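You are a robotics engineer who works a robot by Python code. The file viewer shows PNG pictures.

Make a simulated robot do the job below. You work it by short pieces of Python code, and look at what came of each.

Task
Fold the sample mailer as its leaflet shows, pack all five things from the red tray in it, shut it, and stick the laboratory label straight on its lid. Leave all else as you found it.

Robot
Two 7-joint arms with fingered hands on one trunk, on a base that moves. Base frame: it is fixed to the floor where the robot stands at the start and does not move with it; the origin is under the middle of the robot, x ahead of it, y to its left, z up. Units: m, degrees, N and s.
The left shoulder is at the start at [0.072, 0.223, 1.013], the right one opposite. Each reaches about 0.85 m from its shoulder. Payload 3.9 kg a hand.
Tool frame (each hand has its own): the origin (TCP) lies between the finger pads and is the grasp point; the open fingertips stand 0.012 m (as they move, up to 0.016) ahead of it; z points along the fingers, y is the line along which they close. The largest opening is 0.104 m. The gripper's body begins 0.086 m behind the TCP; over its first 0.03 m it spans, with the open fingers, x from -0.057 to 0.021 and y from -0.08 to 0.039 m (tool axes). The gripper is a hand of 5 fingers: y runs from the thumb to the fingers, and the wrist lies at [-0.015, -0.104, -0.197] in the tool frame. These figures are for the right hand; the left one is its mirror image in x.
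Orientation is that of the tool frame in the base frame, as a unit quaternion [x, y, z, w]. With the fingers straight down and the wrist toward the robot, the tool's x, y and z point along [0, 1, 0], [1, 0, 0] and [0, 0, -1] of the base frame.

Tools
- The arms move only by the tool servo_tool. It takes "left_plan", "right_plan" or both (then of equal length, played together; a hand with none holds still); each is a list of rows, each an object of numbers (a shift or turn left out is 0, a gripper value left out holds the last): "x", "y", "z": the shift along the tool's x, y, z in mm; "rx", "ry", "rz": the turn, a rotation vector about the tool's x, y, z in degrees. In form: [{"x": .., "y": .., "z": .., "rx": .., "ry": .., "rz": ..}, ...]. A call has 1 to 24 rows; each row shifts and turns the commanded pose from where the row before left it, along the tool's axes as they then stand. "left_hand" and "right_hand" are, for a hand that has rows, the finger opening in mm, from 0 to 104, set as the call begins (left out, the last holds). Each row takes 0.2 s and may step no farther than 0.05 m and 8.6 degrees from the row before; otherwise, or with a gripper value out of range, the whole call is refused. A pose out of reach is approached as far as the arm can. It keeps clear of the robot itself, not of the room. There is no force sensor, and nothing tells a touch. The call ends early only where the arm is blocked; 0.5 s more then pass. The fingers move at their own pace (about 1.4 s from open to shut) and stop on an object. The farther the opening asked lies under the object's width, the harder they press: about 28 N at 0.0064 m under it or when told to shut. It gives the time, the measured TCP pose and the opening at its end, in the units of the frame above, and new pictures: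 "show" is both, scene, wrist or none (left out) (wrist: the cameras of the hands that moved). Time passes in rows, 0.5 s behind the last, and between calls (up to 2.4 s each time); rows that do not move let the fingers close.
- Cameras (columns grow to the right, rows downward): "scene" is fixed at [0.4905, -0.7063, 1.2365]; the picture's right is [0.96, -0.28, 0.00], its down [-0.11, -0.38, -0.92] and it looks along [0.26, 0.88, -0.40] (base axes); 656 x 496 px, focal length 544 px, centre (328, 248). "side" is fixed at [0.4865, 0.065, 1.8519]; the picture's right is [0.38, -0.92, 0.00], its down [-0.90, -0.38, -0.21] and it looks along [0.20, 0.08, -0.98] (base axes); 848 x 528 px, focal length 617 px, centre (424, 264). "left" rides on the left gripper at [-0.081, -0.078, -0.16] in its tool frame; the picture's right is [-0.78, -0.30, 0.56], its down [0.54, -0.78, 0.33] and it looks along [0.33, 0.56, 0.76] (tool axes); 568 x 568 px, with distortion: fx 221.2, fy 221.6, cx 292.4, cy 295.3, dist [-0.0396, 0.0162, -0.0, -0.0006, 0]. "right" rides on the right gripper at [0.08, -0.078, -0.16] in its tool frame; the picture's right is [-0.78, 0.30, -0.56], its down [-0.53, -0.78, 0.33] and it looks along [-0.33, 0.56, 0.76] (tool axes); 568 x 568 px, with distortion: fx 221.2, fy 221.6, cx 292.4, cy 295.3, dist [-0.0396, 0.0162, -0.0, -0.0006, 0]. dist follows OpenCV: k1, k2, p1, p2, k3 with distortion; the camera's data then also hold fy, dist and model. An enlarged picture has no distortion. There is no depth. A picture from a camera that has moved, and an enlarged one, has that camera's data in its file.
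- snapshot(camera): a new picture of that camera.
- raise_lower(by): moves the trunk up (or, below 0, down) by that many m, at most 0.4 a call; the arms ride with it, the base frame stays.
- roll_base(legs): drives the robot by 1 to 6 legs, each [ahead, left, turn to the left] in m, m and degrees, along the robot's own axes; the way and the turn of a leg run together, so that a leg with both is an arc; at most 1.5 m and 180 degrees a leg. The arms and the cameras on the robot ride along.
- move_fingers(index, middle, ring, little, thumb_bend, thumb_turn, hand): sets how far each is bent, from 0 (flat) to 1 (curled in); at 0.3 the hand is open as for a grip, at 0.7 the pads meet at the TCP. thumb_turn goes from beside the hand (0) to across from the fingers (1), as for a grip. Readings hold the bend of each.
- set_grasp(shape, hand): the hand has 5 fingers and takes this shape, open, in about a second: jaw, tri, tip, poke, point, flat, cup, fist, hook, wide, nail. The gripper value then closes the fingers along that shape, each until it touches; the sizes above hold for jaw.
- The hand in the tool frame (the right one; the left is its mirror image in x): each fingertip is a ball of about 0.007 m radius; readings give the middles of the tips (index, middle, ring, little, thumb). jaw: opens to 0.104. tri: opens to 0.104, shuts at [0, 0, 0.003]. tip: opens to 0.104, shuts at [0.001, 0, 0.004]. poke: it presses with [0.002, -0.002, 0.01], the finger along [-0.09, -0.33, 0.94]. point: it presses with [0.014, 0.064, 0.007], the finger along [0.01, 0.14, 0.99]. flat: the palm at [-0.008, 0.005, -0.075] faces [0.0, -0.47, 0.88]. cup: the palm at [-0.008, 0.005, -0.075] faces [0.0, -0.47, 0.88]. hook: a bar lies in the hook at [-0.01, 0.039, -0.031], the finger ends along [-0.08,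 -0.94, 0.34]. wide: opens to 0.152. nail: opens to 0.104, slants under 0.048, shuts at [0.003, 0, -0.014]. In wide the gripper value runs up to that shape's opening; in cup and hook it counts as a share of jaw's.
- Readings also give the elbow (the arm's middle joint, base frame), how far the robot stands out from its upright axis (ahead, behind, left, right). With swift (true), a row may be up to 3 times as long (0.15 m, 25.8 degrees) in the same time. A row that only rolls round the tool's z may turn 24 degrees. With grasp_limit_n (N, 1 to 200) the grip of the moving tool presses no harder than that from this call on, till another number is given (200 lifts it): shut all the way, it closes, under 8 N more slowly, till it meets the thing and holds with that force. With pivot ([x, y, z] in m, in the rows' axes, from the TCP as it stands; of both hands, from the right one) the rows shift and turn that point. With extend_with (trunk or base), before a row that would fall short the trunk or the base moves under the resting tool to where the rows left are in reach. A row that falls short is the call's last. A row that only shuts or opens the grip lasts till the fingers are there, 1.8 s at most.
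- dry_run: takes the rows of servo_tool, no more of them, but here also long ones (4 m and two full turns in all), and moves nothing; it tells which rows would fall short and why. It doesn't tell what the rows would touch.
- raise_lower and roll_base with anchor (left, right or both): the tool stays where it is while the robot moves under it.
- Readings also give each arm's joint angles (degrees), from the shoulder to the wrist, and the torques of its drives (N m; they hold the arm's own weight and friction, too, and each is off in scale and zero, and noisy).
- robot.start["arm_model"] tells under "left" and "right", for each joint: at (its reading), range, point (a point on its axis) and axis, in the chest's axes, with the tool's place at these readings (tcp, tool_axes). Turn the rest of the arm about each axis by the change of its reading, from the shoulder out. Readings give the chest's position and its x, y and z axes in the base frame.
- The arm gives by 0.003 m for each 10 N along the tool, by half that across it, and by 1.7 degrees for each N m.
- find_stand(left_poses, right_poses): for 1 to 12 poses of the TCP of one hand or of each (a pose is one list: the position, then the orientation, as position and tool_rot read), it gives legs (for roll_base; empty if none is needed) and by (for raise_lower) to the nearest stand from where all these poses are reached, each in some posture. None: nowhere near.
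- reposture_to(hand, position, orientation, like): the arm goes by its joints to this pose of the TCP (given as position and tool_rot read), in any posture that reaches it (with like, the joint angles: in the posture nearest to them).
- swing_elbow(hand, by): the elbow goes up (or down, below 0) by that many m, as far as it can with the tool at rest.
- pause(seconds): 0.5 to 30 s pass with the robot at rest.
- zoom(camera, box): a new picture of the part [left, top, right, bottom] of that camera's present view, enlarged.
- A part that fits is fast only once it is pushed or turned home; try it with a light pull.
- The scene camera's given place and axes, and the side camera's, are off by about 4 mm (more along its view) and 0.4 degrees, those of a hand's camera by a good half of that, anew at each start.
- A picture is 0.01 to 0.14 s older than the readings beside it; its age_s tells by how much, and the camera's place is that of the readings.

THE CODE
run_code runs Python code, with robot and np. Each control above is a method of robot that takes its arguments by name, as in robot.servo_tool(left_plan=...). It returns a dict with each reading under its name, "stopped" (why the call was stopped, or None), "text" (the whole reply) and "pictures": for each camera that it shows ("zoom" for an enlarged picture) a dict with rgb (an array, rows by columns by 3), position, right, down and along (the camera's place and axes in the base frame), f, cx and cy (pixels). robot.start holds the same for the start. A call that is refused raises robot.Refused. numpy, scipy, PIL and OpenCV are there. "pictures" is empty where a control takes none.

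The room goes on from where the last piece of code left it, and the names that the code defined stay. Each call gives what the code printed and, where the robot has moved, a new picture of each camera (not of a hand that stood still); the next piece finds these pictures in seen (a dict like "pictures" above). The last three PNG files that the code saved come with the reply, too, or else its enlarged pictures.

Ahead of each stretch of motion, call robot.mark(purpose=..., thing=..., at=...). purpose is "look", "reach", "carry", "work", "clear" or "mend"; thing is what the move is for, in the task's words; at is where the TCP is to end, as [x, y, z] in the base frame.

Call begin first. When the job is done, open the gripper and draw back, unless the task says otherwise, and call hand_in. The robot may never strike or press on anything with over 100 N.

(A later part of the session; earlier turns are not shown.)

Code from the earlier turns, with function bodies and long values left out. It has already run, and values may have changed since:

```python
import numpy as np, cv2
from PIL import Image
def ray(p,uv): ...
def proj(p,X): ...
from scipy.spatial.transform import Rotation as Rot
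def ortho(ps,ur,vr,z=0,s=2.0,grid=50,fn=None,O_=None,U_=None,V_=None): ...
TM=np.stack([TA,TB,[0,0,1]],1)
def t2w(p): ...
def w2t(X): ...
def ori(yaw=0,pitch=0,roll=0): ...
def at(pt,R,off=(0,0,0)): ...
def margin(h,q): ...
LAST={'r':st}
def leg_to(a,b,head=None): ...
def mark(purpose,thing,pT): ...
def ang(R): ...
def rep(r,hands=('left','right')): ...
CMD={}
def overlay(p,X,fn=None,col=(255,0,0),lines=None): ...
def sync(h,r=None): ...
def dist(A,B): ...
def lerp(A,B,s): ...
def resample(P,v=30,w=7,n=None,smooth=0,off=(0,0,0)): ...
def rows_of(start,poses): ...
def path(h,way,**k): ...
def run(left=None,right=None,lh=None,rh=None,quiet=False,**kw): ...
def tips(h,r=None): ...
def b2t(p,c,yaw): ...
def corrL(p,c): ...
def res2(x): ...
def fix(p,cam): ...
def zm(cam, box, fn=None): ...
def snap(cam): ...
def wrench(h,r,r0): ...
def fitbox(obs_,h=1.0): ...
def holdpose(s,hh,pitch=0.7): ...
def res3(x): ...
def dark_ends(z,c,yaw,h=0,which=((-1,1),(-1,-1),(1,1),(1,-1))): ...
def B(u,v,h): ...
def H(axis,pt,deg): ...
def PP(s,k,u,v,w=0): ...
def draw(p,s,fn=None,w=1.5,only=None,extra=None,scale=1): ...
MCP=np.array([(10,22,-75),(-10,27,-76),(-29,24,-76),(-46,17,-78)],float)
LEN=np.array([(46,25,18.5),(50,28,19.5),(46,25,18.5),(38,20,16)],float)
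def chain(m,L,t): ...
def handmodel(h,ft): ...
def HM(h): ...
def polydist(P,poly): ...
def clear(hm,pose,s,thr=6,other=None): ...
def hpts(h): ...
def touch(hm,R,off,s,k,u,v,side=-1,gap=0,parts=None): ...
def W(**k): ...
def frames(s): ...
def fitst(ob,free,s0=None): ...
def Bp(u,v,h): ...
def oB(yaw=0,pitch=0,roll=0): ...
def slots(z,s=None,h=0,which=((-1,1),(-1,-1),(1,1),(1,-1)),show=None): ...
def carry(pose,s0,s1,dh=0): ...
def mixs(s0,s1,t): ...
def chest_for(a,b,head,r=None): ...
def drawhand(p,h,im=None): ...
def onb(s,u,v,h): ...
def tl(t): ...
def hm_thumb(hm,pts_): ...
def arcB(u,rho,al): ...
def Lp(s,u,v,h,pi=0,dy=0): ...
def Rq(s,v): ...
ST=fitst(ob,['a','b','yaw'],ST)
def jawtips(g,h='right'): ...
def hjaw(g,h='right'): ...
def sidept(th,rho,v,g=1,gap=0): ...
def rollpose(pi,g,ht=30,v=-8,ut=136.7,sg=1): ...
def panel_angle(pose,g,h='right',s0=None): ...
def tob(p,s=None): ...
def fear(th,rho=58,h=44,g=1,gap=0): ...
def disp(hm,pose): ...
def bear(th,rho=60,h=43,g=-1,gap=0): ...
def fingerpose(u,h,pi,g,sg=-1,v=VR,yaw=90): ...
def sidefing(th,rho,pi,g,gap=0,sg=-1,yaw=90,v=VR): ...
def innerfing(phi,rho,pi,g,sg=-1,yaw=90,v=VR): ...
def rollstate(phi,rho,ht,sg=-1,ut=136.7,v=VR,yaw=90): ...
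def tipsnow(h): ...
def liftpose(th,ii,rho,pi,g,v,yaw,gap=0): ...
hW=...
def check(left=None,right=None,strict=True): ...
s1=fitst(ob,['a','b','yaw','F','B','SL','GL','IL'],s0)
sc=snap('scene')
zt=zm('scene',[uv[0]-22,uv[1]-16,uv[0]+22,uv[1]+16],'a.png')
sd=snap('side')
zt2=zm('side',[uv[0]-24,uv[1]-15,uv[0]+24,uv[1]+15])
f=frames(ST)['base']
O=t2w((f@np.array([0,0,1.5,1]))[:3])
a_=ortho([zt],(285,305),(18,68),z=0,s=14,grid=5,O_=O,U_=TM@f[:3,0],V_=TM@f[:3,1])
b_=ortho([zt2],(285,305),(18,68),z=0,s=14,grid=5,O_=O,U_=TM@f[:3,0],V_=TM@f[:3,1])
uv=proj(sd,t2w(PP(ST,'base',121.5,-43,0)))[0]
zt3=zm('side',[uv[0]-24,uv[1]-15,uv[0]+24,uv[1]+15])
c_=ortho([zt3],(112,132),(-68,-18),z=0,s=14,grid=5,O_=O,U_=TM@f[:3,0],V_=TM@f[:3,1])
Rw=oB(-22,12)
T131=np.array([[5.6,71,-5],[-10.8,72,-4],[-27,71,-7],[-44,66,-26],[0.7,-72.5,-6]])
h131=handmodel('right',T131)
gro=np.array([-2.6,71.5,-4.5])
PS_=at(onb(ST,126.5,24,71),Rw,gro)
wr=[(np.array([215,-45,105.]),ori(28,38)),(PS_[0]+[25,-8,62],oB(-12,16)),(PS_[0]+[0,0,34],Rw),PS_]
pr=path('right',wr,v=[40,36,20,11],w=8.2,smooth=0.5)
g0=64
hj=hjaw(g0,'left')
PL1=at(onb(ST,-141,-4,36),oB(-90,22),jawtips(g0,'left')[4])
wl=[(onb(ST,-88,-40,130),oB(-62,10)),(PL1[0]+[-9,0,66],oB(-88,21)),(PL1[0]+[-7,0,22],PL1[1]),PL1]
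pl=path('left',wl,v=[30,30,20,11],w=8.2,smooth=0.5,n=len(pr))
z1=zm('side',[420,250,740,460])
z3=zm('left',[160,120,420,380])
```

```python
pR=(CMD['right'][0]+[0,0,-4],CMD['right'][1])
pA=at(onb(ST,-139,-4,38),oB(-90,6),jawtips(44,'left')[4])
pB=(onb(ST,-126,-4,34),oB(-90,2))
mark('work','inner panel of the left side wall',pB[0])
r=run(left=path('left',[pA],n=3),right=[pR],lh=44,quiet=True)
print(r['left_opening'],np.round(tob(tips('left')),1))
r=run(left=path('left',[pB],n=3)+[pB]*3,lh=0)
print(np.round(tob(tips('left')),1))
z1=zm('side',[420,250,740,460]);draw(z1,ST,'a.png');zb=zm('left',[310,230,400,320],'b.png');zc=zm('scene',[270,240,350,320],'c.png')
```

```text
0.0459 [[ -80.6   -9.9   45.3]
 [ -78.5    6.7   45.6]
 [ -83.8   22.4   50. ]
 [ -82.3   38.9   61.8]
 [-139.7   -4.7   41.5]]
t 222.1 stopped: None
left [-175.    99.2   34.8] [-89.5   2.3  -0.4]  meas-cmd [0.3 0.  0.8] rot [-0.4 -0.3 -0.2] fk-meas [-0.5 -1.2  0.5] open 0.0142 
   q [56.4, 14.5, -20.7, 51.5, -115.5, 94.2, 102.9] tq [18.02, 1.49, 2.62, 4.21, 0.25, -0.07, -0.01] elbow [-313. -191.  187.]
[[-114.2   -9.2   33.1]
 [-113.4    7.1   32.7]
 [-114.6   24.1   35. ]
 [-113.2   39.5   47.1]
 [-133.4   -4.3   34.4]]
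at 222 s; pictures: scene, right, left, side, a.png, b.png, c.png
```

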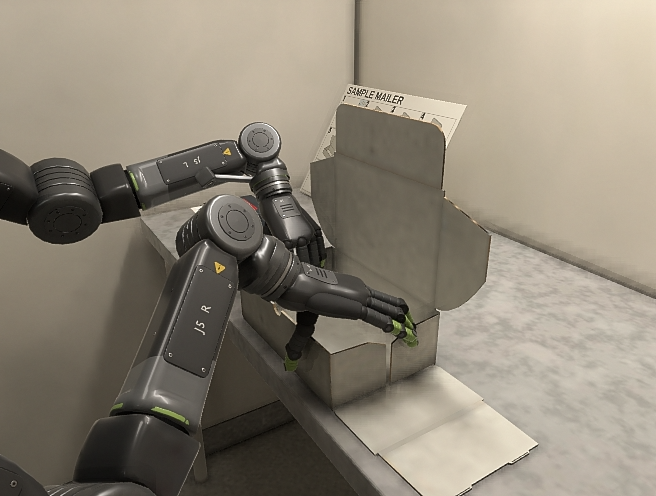

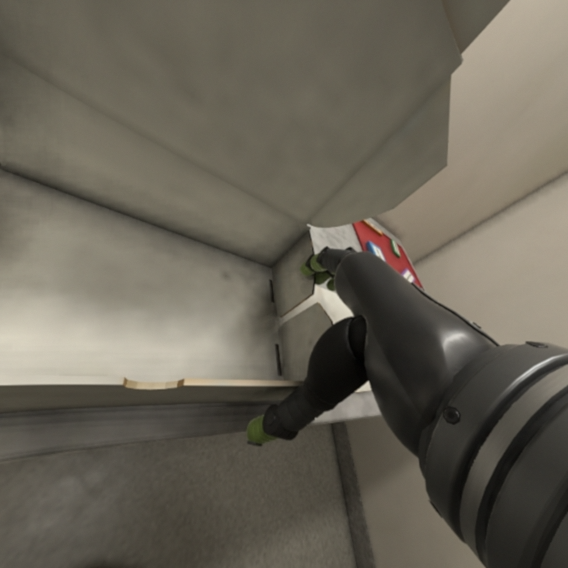

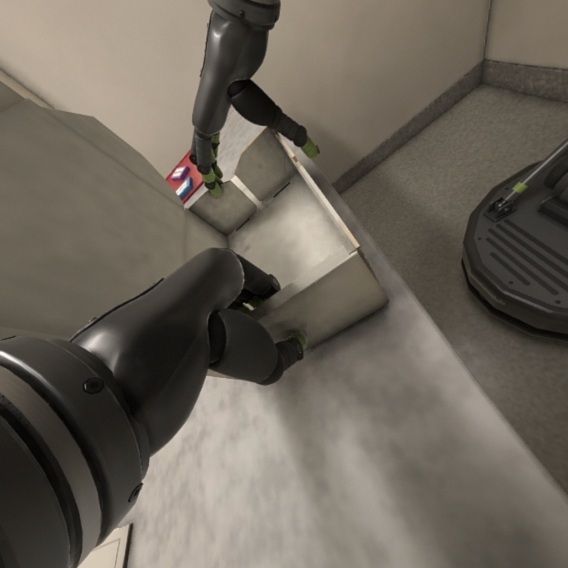

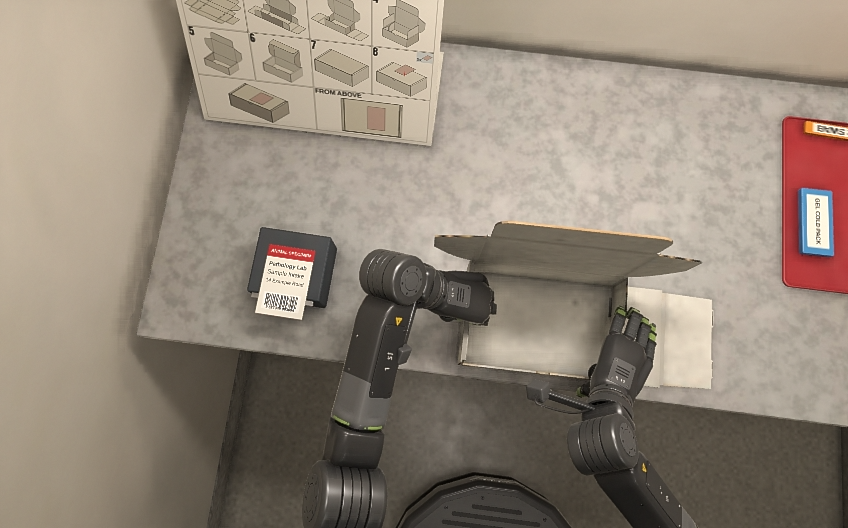

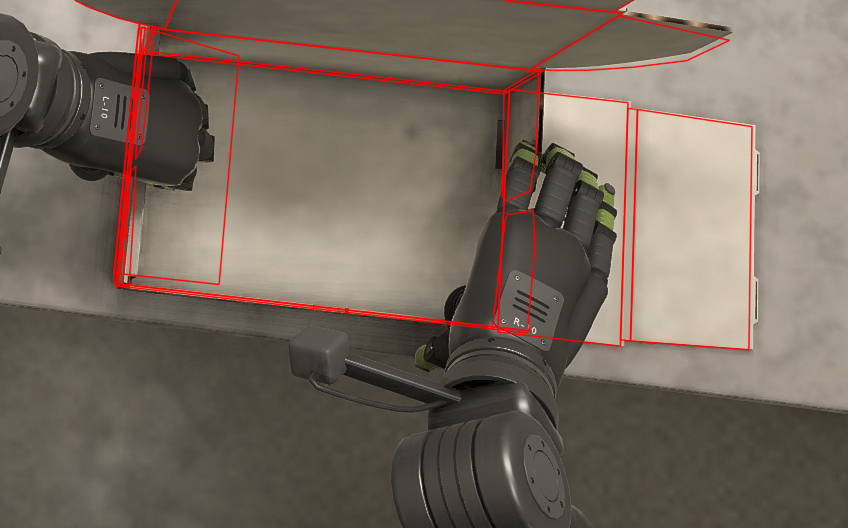

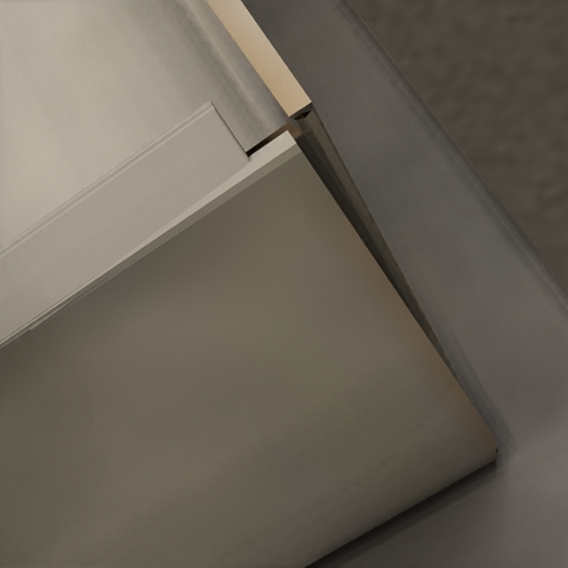

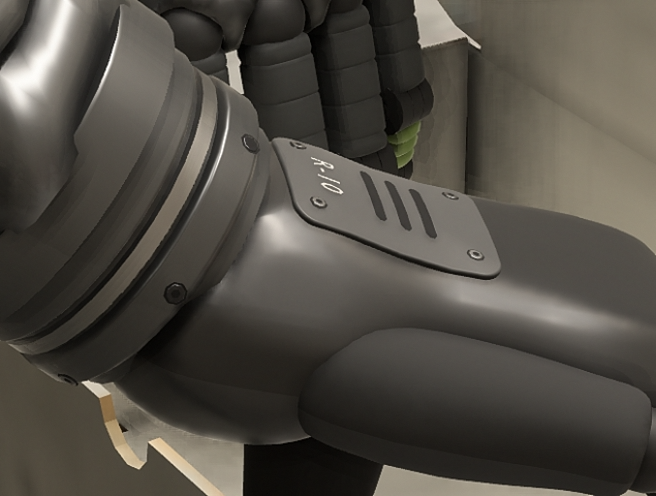

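```python
rL0=LAST['r']
ST.update(a=ST['a']+2,SL=90,IL=180,GL=70,FL=90)
pC=(onb(ST,-127,-4,14),oB(-90,13))
mark('work','ridge of the left side wall',pC[0])
r=run(left=path('left',[pC],n=4))
print(wrench('left',r,rL0),np.round(tob(tips('left')),1))
zb=zm('left',[230,200,430,400],'b.png');z1=zm('side',[420,250,560,400],'a.png')
```

```text
t 223.4 stopped: None
left [-176.1  100.4   32.1] [-90.2  13.6   1.1]  meas-cmd [-1.9  1.3 18.1] rot [ 1.1 -0.6 -0.9] fk-meas [ 1.1 -3.6  0.5] open 0.011 
   q [55.9, 14.7, -15.6, 44.5, -108.0, 93.1, 93.8] tq [3.06, 0.35, -2.5, -1.54, -2.55, -1.44, -0.03] elbow [-320. -188.  185.]
[  4.2   3.9 -28. ] [[-117.2   -4.8   31.5]
 [-117.     9.8   31.8]
 [-116.8   24.7   34.3]
 [-116.5   40.9   46.3]
 [-135.2   -2.8   32.3]]
at 223 s; pictures: scene, left, side, b.png, a.png
```

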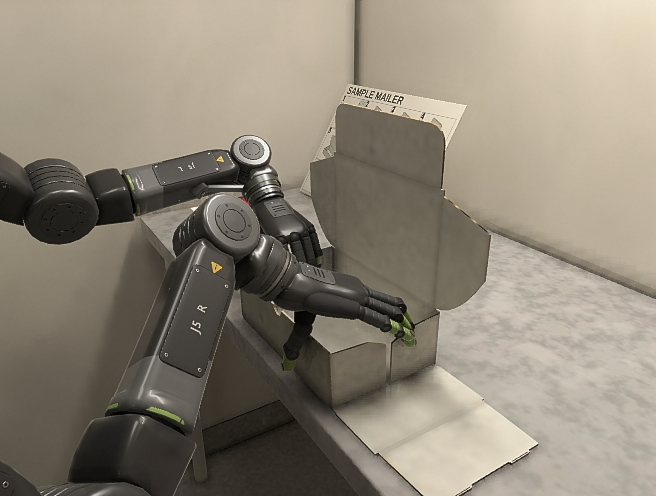

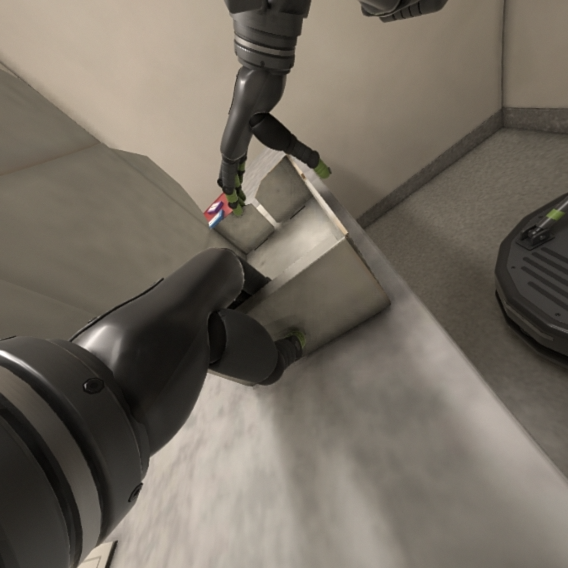

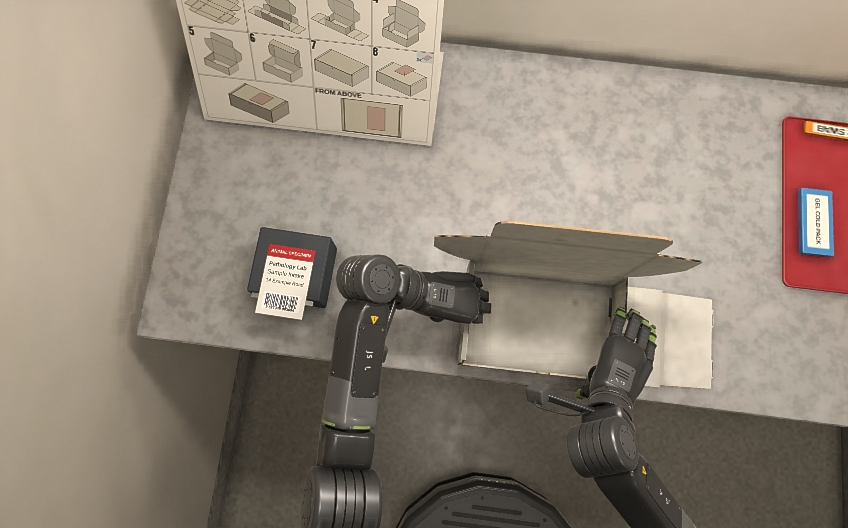

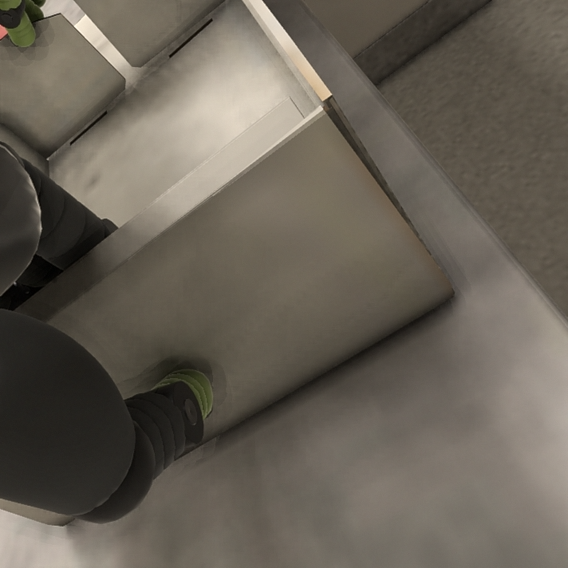

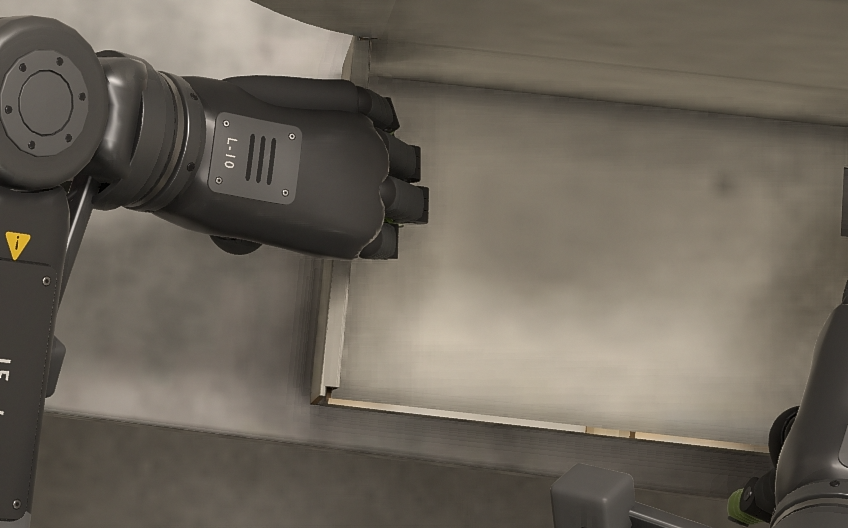

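```python
zb=zm('left',[315,215,365,265],'b.png');zs=zm('side',[450,345,490,372],'a.png')
zc=zm('scene',[305,235,345,275],'c.png')
print(tob(w2t(zb['position'])))
```

```text
[-241.9482986   -84.06130973  163.25787079]
at 223 s; pictures: b.png, a.png, c.png
```

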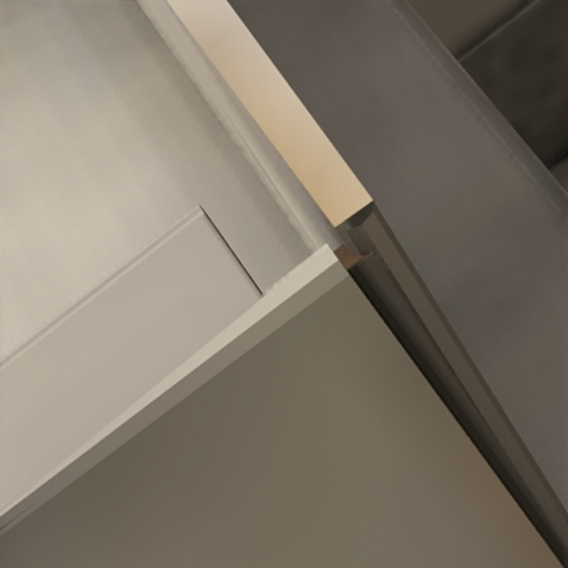

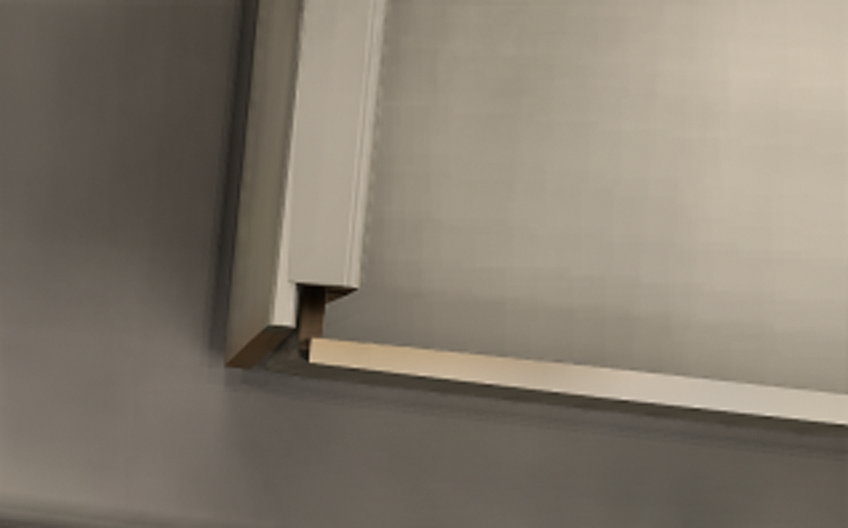

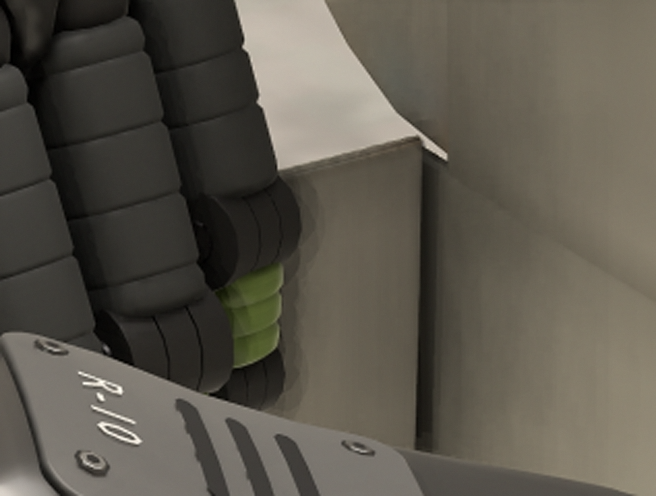

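```python
def tilt_from(z,pw,pr,sg=-1,wid=6.6):
    c=tob(w2t(z['position']));out=[]
    for uv in (pw,pr):
        o,d=ray(z,uv);dd=tob(w2t(o+d*0.1))-c;out.append(np.arctan2(-dd[2],abs(dd[0])))
    D=np.hypot(sg*128.2-c[0],79.6-c[2])+4
    w_=D*(out[0]-out[1]);return np.degrees(out),w_,np.degrees(np.arcsin(min(1,w_/wid)))-np.degrees(out[0])
print(tilt_from(zb,(264,293),(200,206)))
print(tilt_from(zb,(327,244),(100,281)))
sx=W(GL=90);sy=W(GL=65)
Image.fromarray(np.hstack([draw(zb,sx,w=-1.5),draw(zb,sy,w=-1.5)])).save('a.png')
```

```text
(array([35.66411405, 33.3048138 ]), np.float64(5.978963070571935), np.float64(29.28113089270746))
(array([35.64629435, 33.24618145]), np.float64(6.0823909049216995), np.float64(31.511047284010928))
at 223 s; pictures: a.png
```

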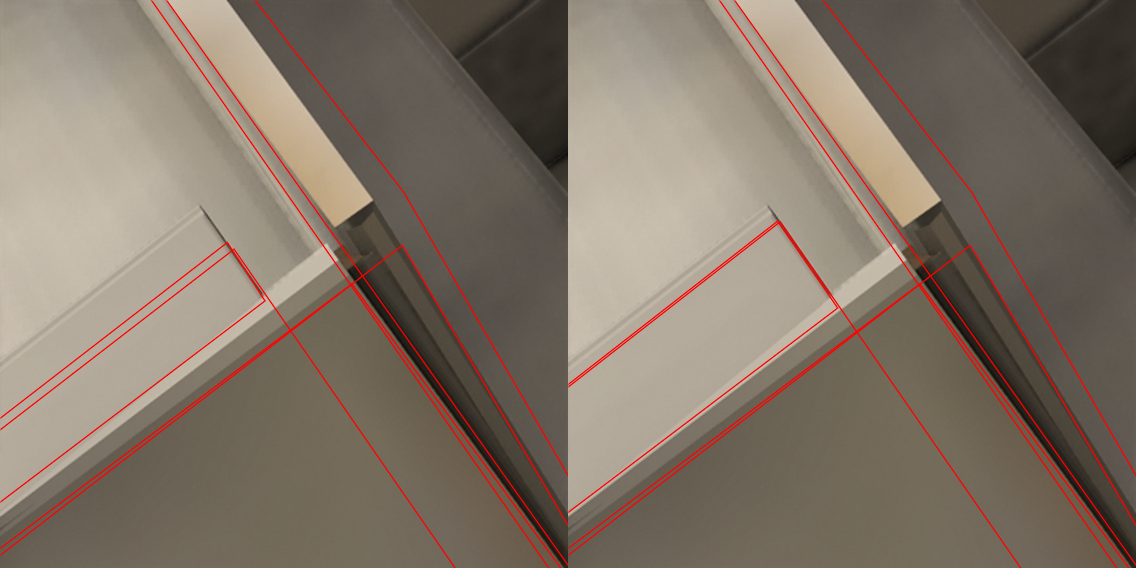

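```python
pC1=(onb(ST,-127,-4,24),oB(-90,14));pC2=(onb(ST,-127,-4,8),oB(-90,15))
r=run(left=[pC1,pC1]+resample([pC1,pC2],n=4),lh=0,grasp_limit_n=12)
print(wrench('left',r,rL0),np.round(tob(tips('left')),1))
zb=zm('left',[300,195,360,255],'b.png');zc=zm('scene',[265,215,345,275],'c.png')
```

```text
t 225.2 stopped: None
left [-173.5  101.2   20.7] [-90.   14.7   1.3]  meas-cmd [ 0.7  2.  12.7] rot [ 1.3  0.3 -0.7] fk-meas [-0.4 -1.6  1.5] open 0.0122 
   q [55.5, 14.6, -15.5, 42.8, -107.1, 91.8, 91.7] tq [4.91, 2.13, -1.48, -1.02, -2.24, -0.51, 0.33] elbow [-316. -189.  186.]
[  0.7  -0.4 -22.2] [[-116.    -8.7   19.9]
 [-115.6    8.4   20.4]
 [-115.2   24.5   23.7]
 [-116.4   40.3   36.3]
 [-135.3   -2.8   17.6]]
at 225 s; pictures: scene, left, side, b.png, c.png
```

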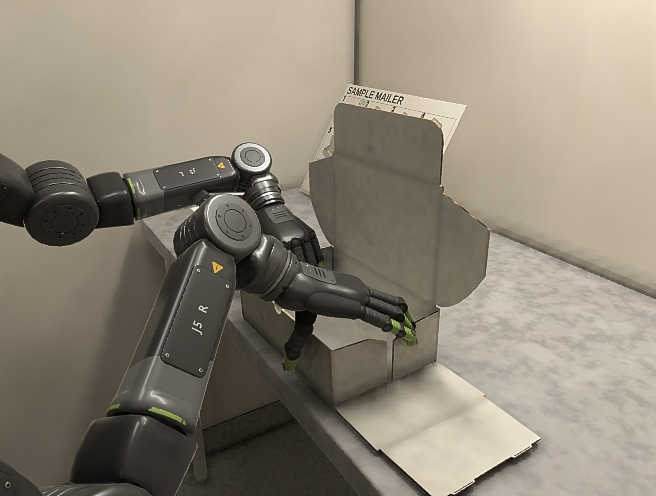

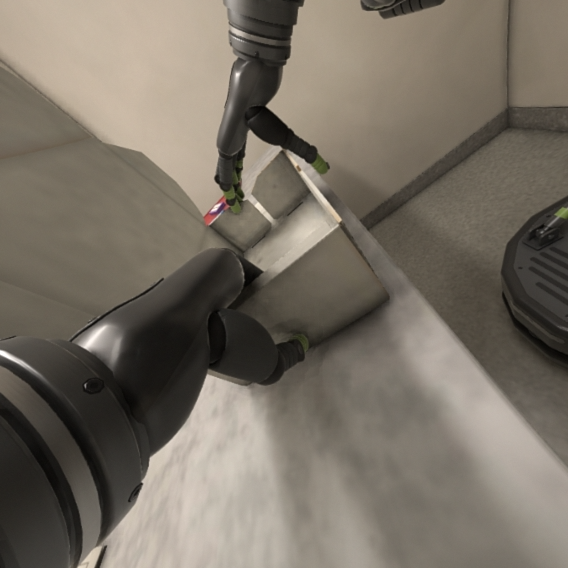

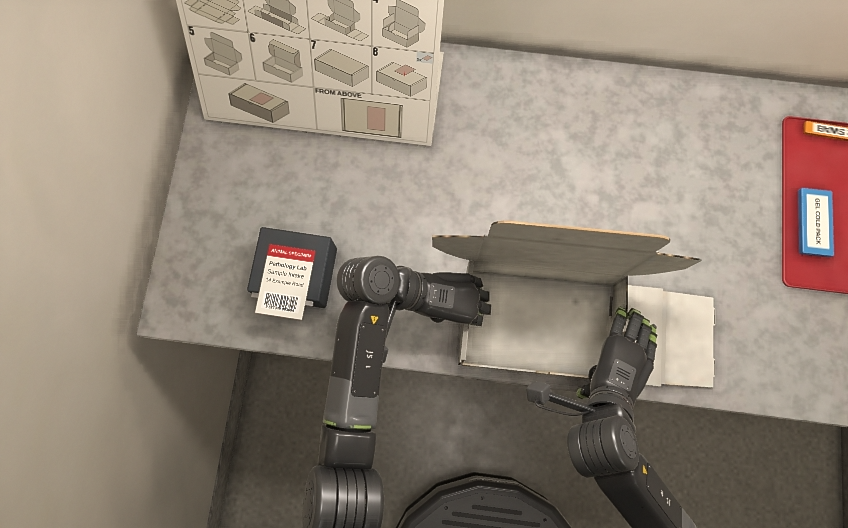

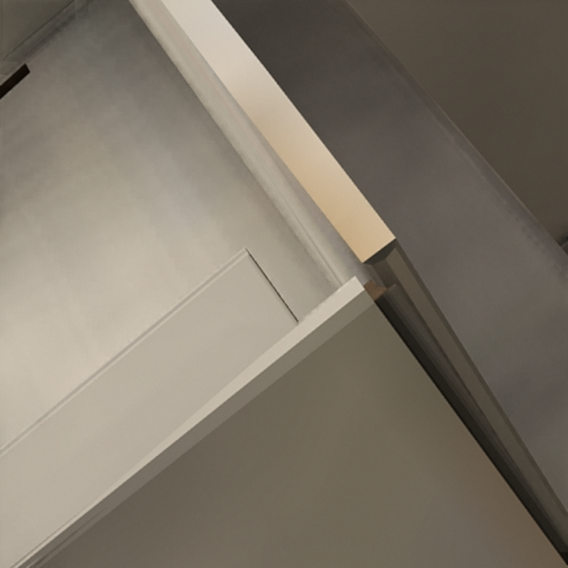

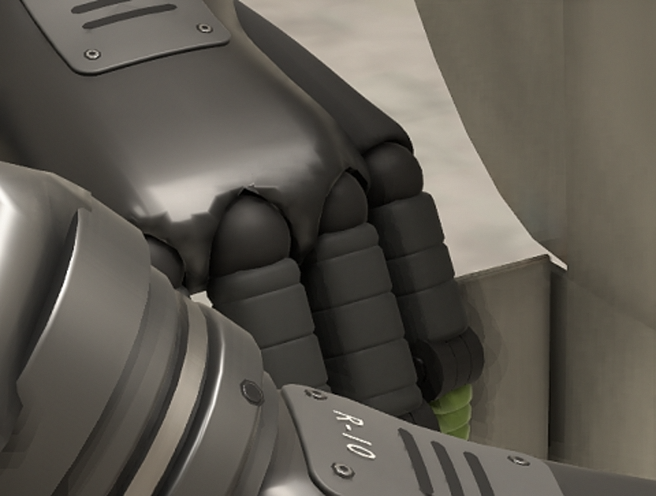

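```python
print(tilt_from(zb,(298,321),(245,249)),tilt_from(zb,(356,276),(100,366)))
z2=zm('scene',[280,240,580,496],'b.png');draw(z2,ST,'b.png',w=0)
zs=zm('side',[450,345,490,372],'a.png')
```

```text
(array([31.17096291, 28.86008195]), np.float64(5.5698867704698705), np.float64(26.38568289729464)) (array([31.19483566, 28.82261068]), np.float64(5.717743465472598), np.float64(28.83948669970903))
at 225 s; pictures: b.png, a.png
```

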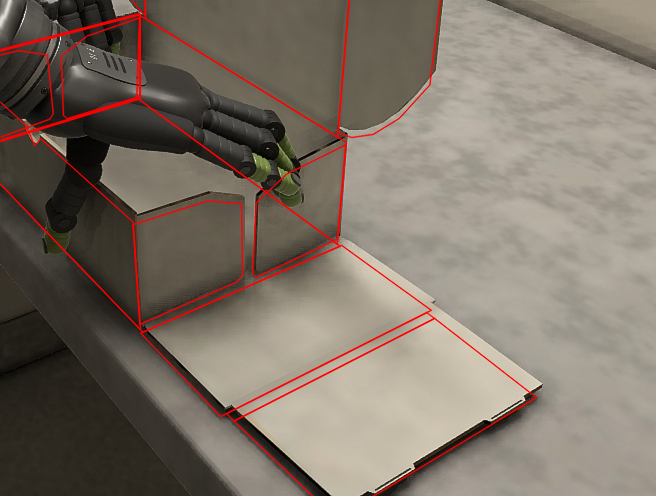

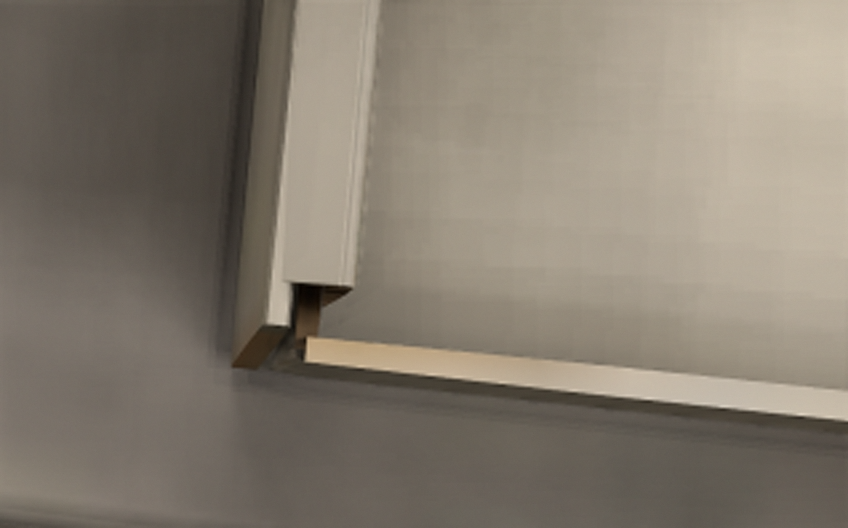

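```python
Rr=oB(-90,10)@Rot.from_euler('y',-5,degrees=True).as_matrix()
pD=(onb(ST,-125,-4,-8),Rr)
r=run(left=path('left',[pD],n=5))
print(wrench('left',r,rL0),np.round(tob(tips('left')),1))
zb=zm('left',[295,185,365,255],'b.png');z2=zm('scene',[280,240,580,496]);draw(z2,ST,'c.png',w=0)
```

```text
t 226.7 stopped: None
left [-173.2  101.8    8.9] [-90.5  10.3  -3. ]  meas-cmd [-1.   2.6 16.9] rot [ 1.9 -0.2 -0.3] fk-meas [-1.2 -2.3  1.3] open 0.0127 
   q [60.4, 12.4, -19.1, 33.2, -110.1, 91.8, 91.2] tq [2.67, 0.75, -2.24, -1.97, -2.53, -1.33, 0.16] elbow [-304. -174.  206.]
[  3.1   1.9 -28.1] [[-116.5   -7.7    8.2]
 [-115.3    7.9    7.8]
 [-115.5   25.6    8.9]
 [-116.1   42.    20.2]
 [-135.6   -1.7    6. ]]
at 227 s; pictures: scene, left, side, b.png, c.png
```

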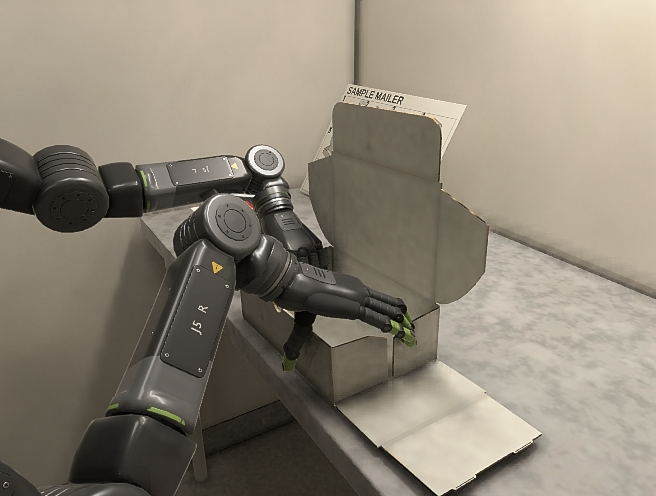

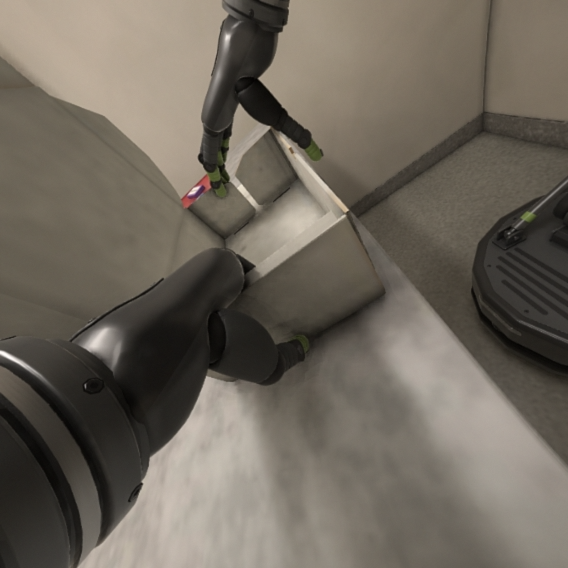

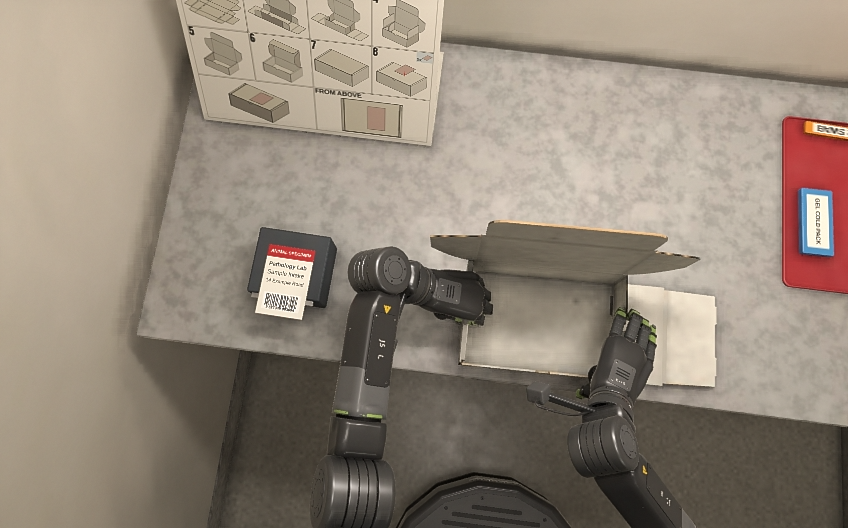

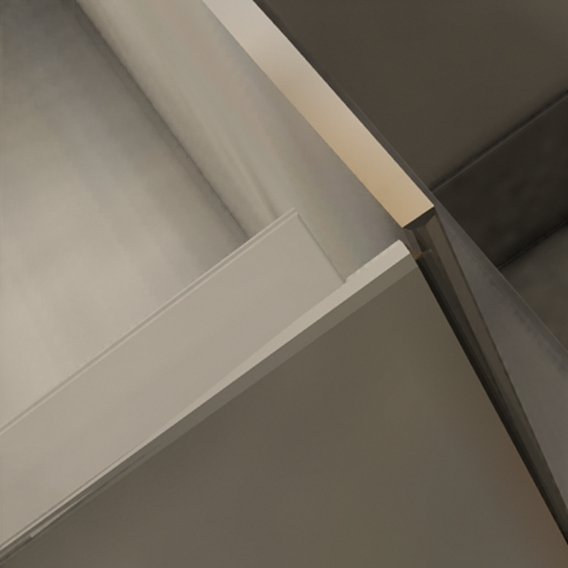

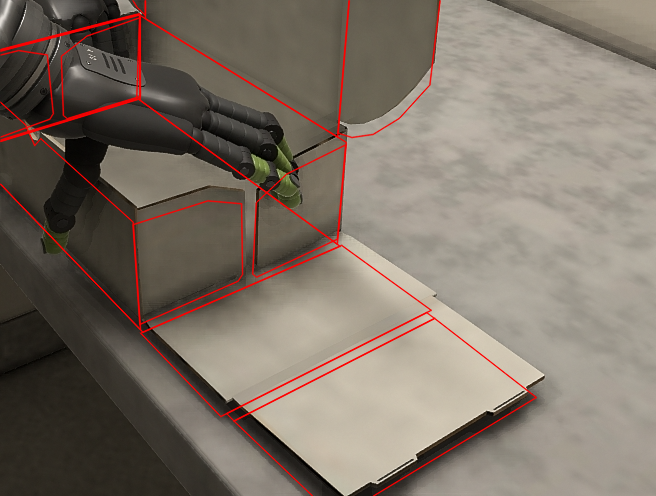

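```python
print(tilt_from(zb,(346,282),(293,209)),tilt_from(zb,(400,240),(100,356)))
zc=zm('scene',[285,225,345,275],'a.png');zl=zm('left',[200,210,320,330],'b.png');zr=zm('right',[0,100,120,220],'c.png')
```

```text
(array([34.78856469, 32.1194681 ]), np.float64(6.082586123183273), np.float64(32.37314291329967)) (array([34.71418582, 32.21546406]), np.float64(5.694320070837768), np.float64(24.9155035228345))
at 227 s; pictures: a.png, b.png, c.png
```

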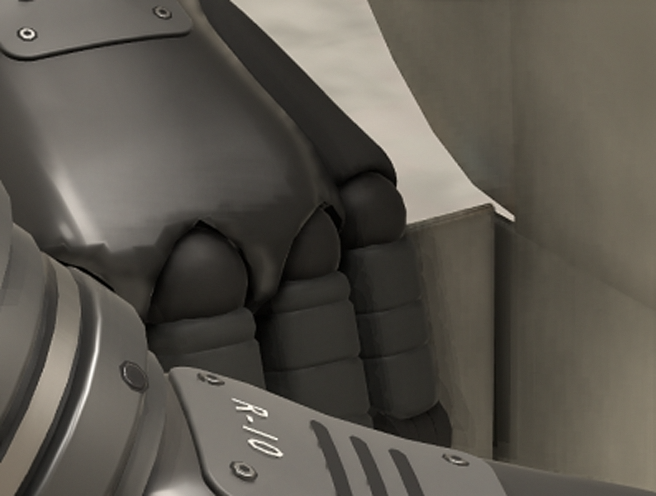

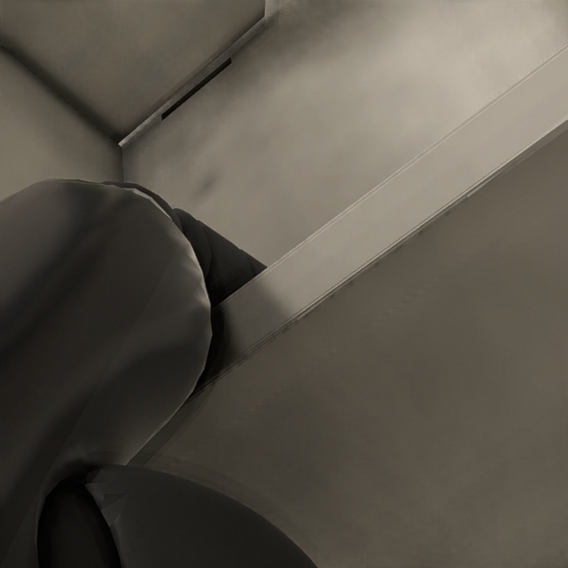

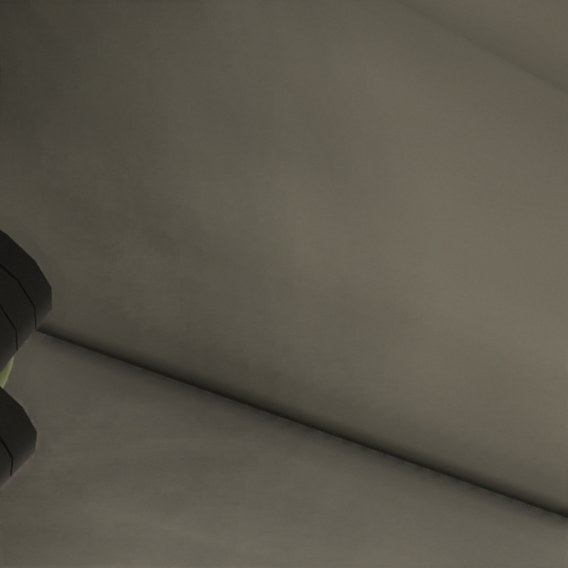

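```python
PK=np.array([2,-2,10.]);Rk=oB(22,19)
pL=(onb(ST,-125,6,32),oB(-90,3))
up=(CMD['right'][0]+[0,0,55],CMD['right'][1])
PRE=at(onb(ST,-85,-66,135),Rk,PK)
pr=[CMD['right']]+path('right',[up,(onb(ST,20,-66,140),oB(2,16)),PRE],v=[22,38,36],smooth=0.5)
pl=path('left',[(onb(ST,-125,-4,12),CMD['left'][1]),pL],v=[12,9])
hLn=HM('left')
for b in pr: print(np.round(tob(b[0])),clear(hW,b,ST,8,(hLn,pL)))
check(left=pl,right=pr)
mark('mend','ridge of the left side wall',at(onb(ST,-122,-66,84),Rk,PK)[0])
r=run(left=pl,right=pr,rh=140,quiet=True)
r=robot.set_grasp(shape='poke',hand='right');rep(r);print(r['right_fingertips'],r['right_bend'])
zr=zm('right',[150,150,400,400],'b.png');zc=zm('scene',[230,220,370,326],'c.png');zs=zm('side',[440,250,640,400],'a.png')
```

```text
[ 96. -39.  48.] ['BR:idxT -1']
[ 96. -39.  69.] []
[ 96. -39.  91.] []
[ 86. -43. 108.] []
[ 65. -50. 118.] []
[ 43. -58. 129.] []
[ 20. -65. 138.] []
[-13. -66. 142.] []
[-48. -66. 143.] []
[-83. -67. 145.] []
t 231.0 stopped: None
left [-173.   109.4   29.9] [-89.5   3.1  -0.3]  meas-cmd [-0.6  0.2 -2.1] rot [-0.3 -0.1 -0.2] fk-meas [-0.1 -1.4  2.5] open 0.0102 
   q [58.4, 12.9, -19.7, 46.4, -116.5, 93.4, 100.1] tq [19.92, 0.85, 3.21, 5.54, 0.87, -0.28, 0.07] elbow [-306. -177.  194.]
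right [-129.1   38.1  144.4] [22.7 18.9 -0.2]  meas-cmd [ 0.   0.9 -0.7] rot [-0.  -0.2  0.1] fk-meas [ 0.2 -1.1  1.3] open 0.0001 
   q [47.3, -1.9, -50.8, 99.6, 3.9, -80.8, 35.8] tq [15.88, -4.7, 2.29, 4.74, -0.42, 0.81, -0.08] elbow [ 179. -217.  139.]
[[0.0026, 0.0026, 0.0034], [-0.0083, -0.0044, -0.0416], [-0.0241, -0.0072, -0.0531], [-0.0381, -0.0081, -0.0559], [0.0125, 0.0009, -0.0365]] [0.7, 0.9, 0.93, 0.92, 1.0, 0.91]
at 231 s; pictures: scene, right, left, side, b.png, c.png, a.png
```

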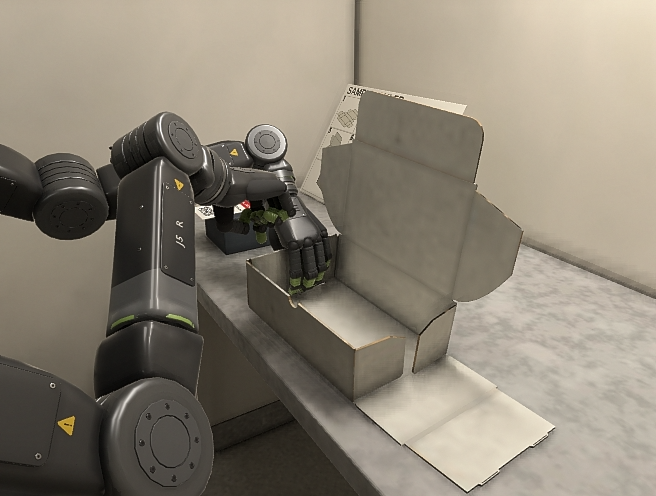

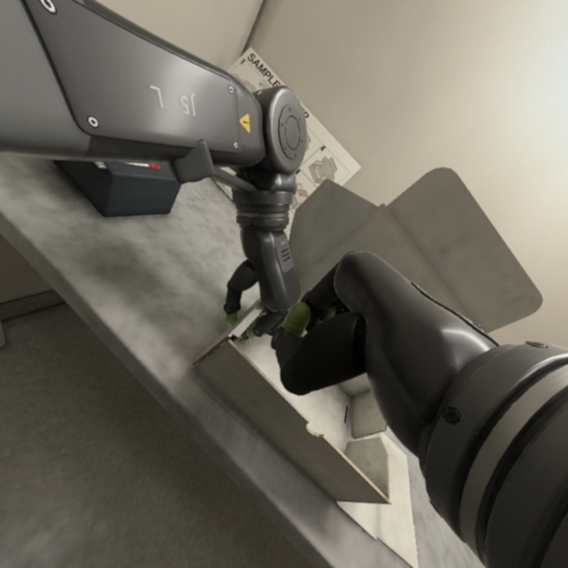

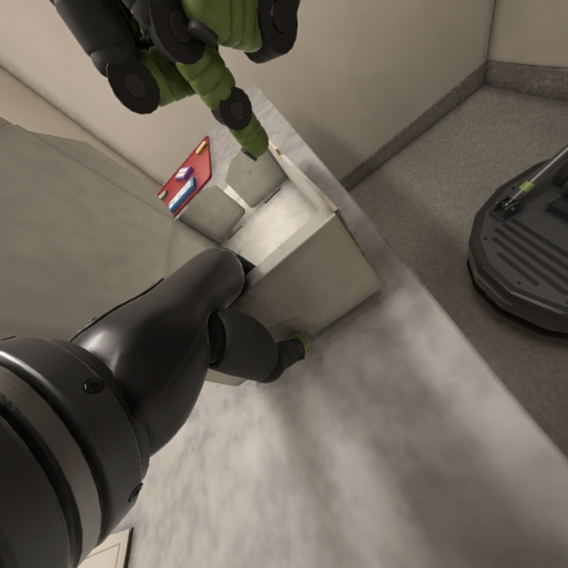

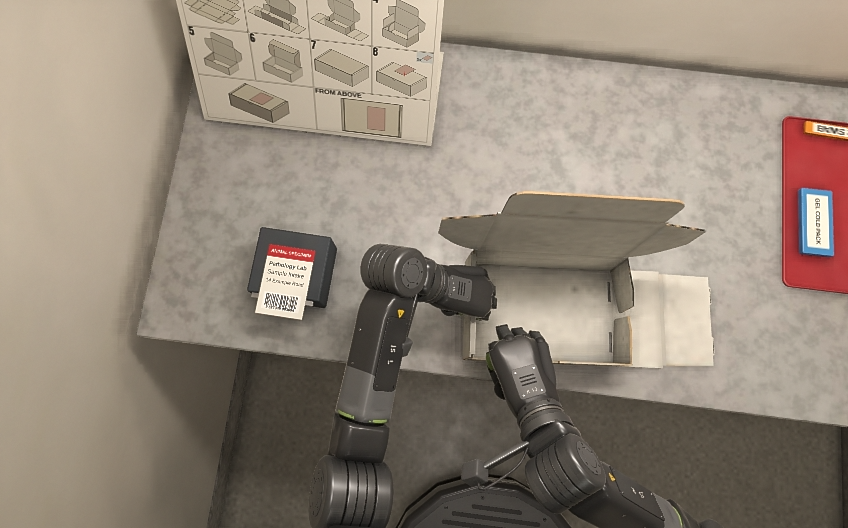

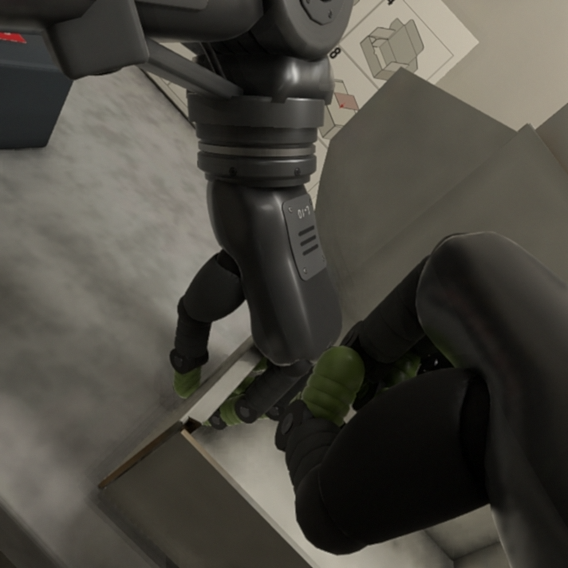

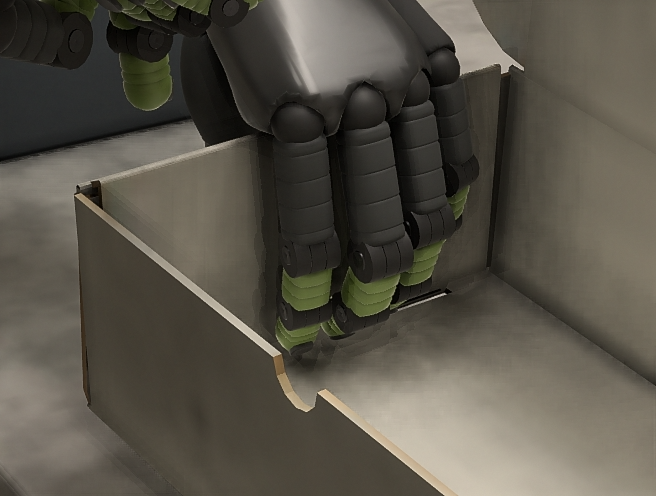

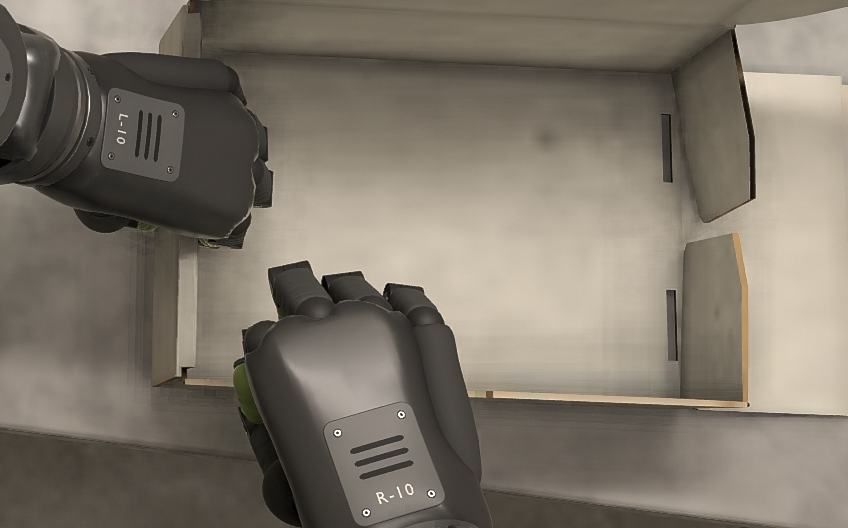

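```python
zt=zm('scene',[308,272,338,295],'a.png');zq=zm('scene',[240,250,270,273],'b.png');z2=zm('scene',[220,200,580,496],'c.png')
```

```text
at 231 s; pictures: a.png, b.png, c.png
```

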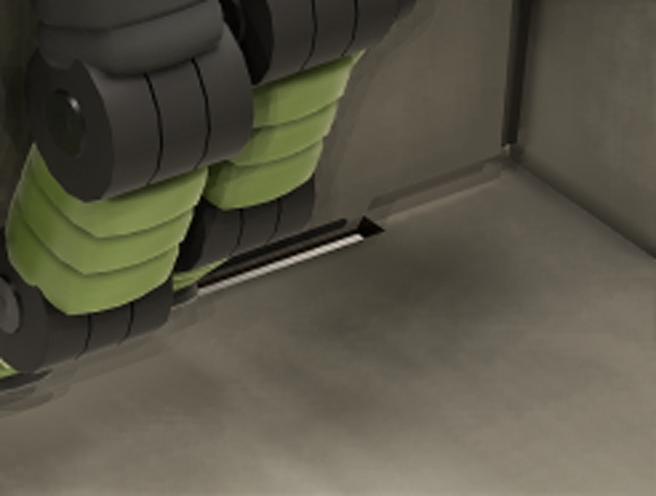

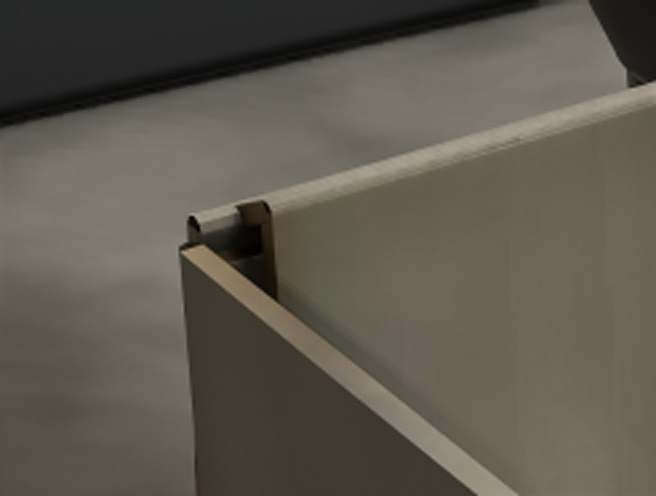

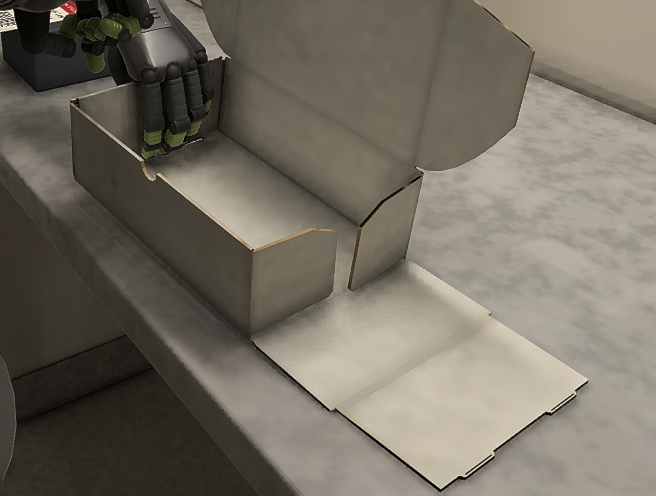

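```python
zs=zm('side',[440,250,640,400])
ob=[(zs,(667,148),'base',(121.5,43,0.7)),(zs,(672,325),'base',(121.5,-43,0.7)),(zs,(747,404),'F',(125.3,-162,0)),(zs,(184,383),'F',(-125.3,-162,0)),(zs,(734,27),'B',(125.3,162,0)),(zs,(152,385),'SL',(-128.2,-82.6,-1.5)),
(z2,(588,380),'IR',(294.3,75.4)),(z2,(441,489),'IR',(294.3,-75.4)),(z2,(253,250),'F',(125.3,-162,0)),(z2,(251,338),'base',(126,-81,0)),(z2,(71,103),'F',(-125.3,-162,0)),(z2,(421,174),'B',(125.3,162,0)),(z2,(76,181),'base',(-127,-82,0)),(z2,(228,58),'B',(-125.3,162,0))]
s1=fitst(ob,['a','b','yaw','br','dh','bp','F','B','SR'])
print(np.round(PP(s1,'base',-128,-81,-1.5),1),np.round(PP(s1,'base',-128,81,-1.5),1),np.round(PP(s1,'base',128,-81,-1.5),1),np.round(PP(s1,'base',128,81,-1.5),1))
print(np.round(tob(tipsnow('left'),s1),1))
```

```text
{'a': -47.9, 'b': 122.1, 'yaw': 5.0, 'br': 3.7, 'dh': 11.3, 'bp': 0.0, 'F': 87.0, 'B': 86.3, 'SR': 2.5} res mm [0.2 0.4 0.8 0.8 0.7 0.7 0.4 0.3 0.4 1.  0.7 1.4 0.9 1.9]
[-168.2   30.3   16.6] [-182.2  191.7   16.7] [86.3 52.5  0. ] [7.230e+01 2.139e+02 1.000e-01]
[[-116.5   -8.9   10.7]
 [-115.6    7.9    9.7]
 [-114.9   24.6   13.7]
 [-116.    40.8   24.7]
 [-135.2   -1.9    9.4]]
at 231 s; pictures: scene, side, 498_zoom.png
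```

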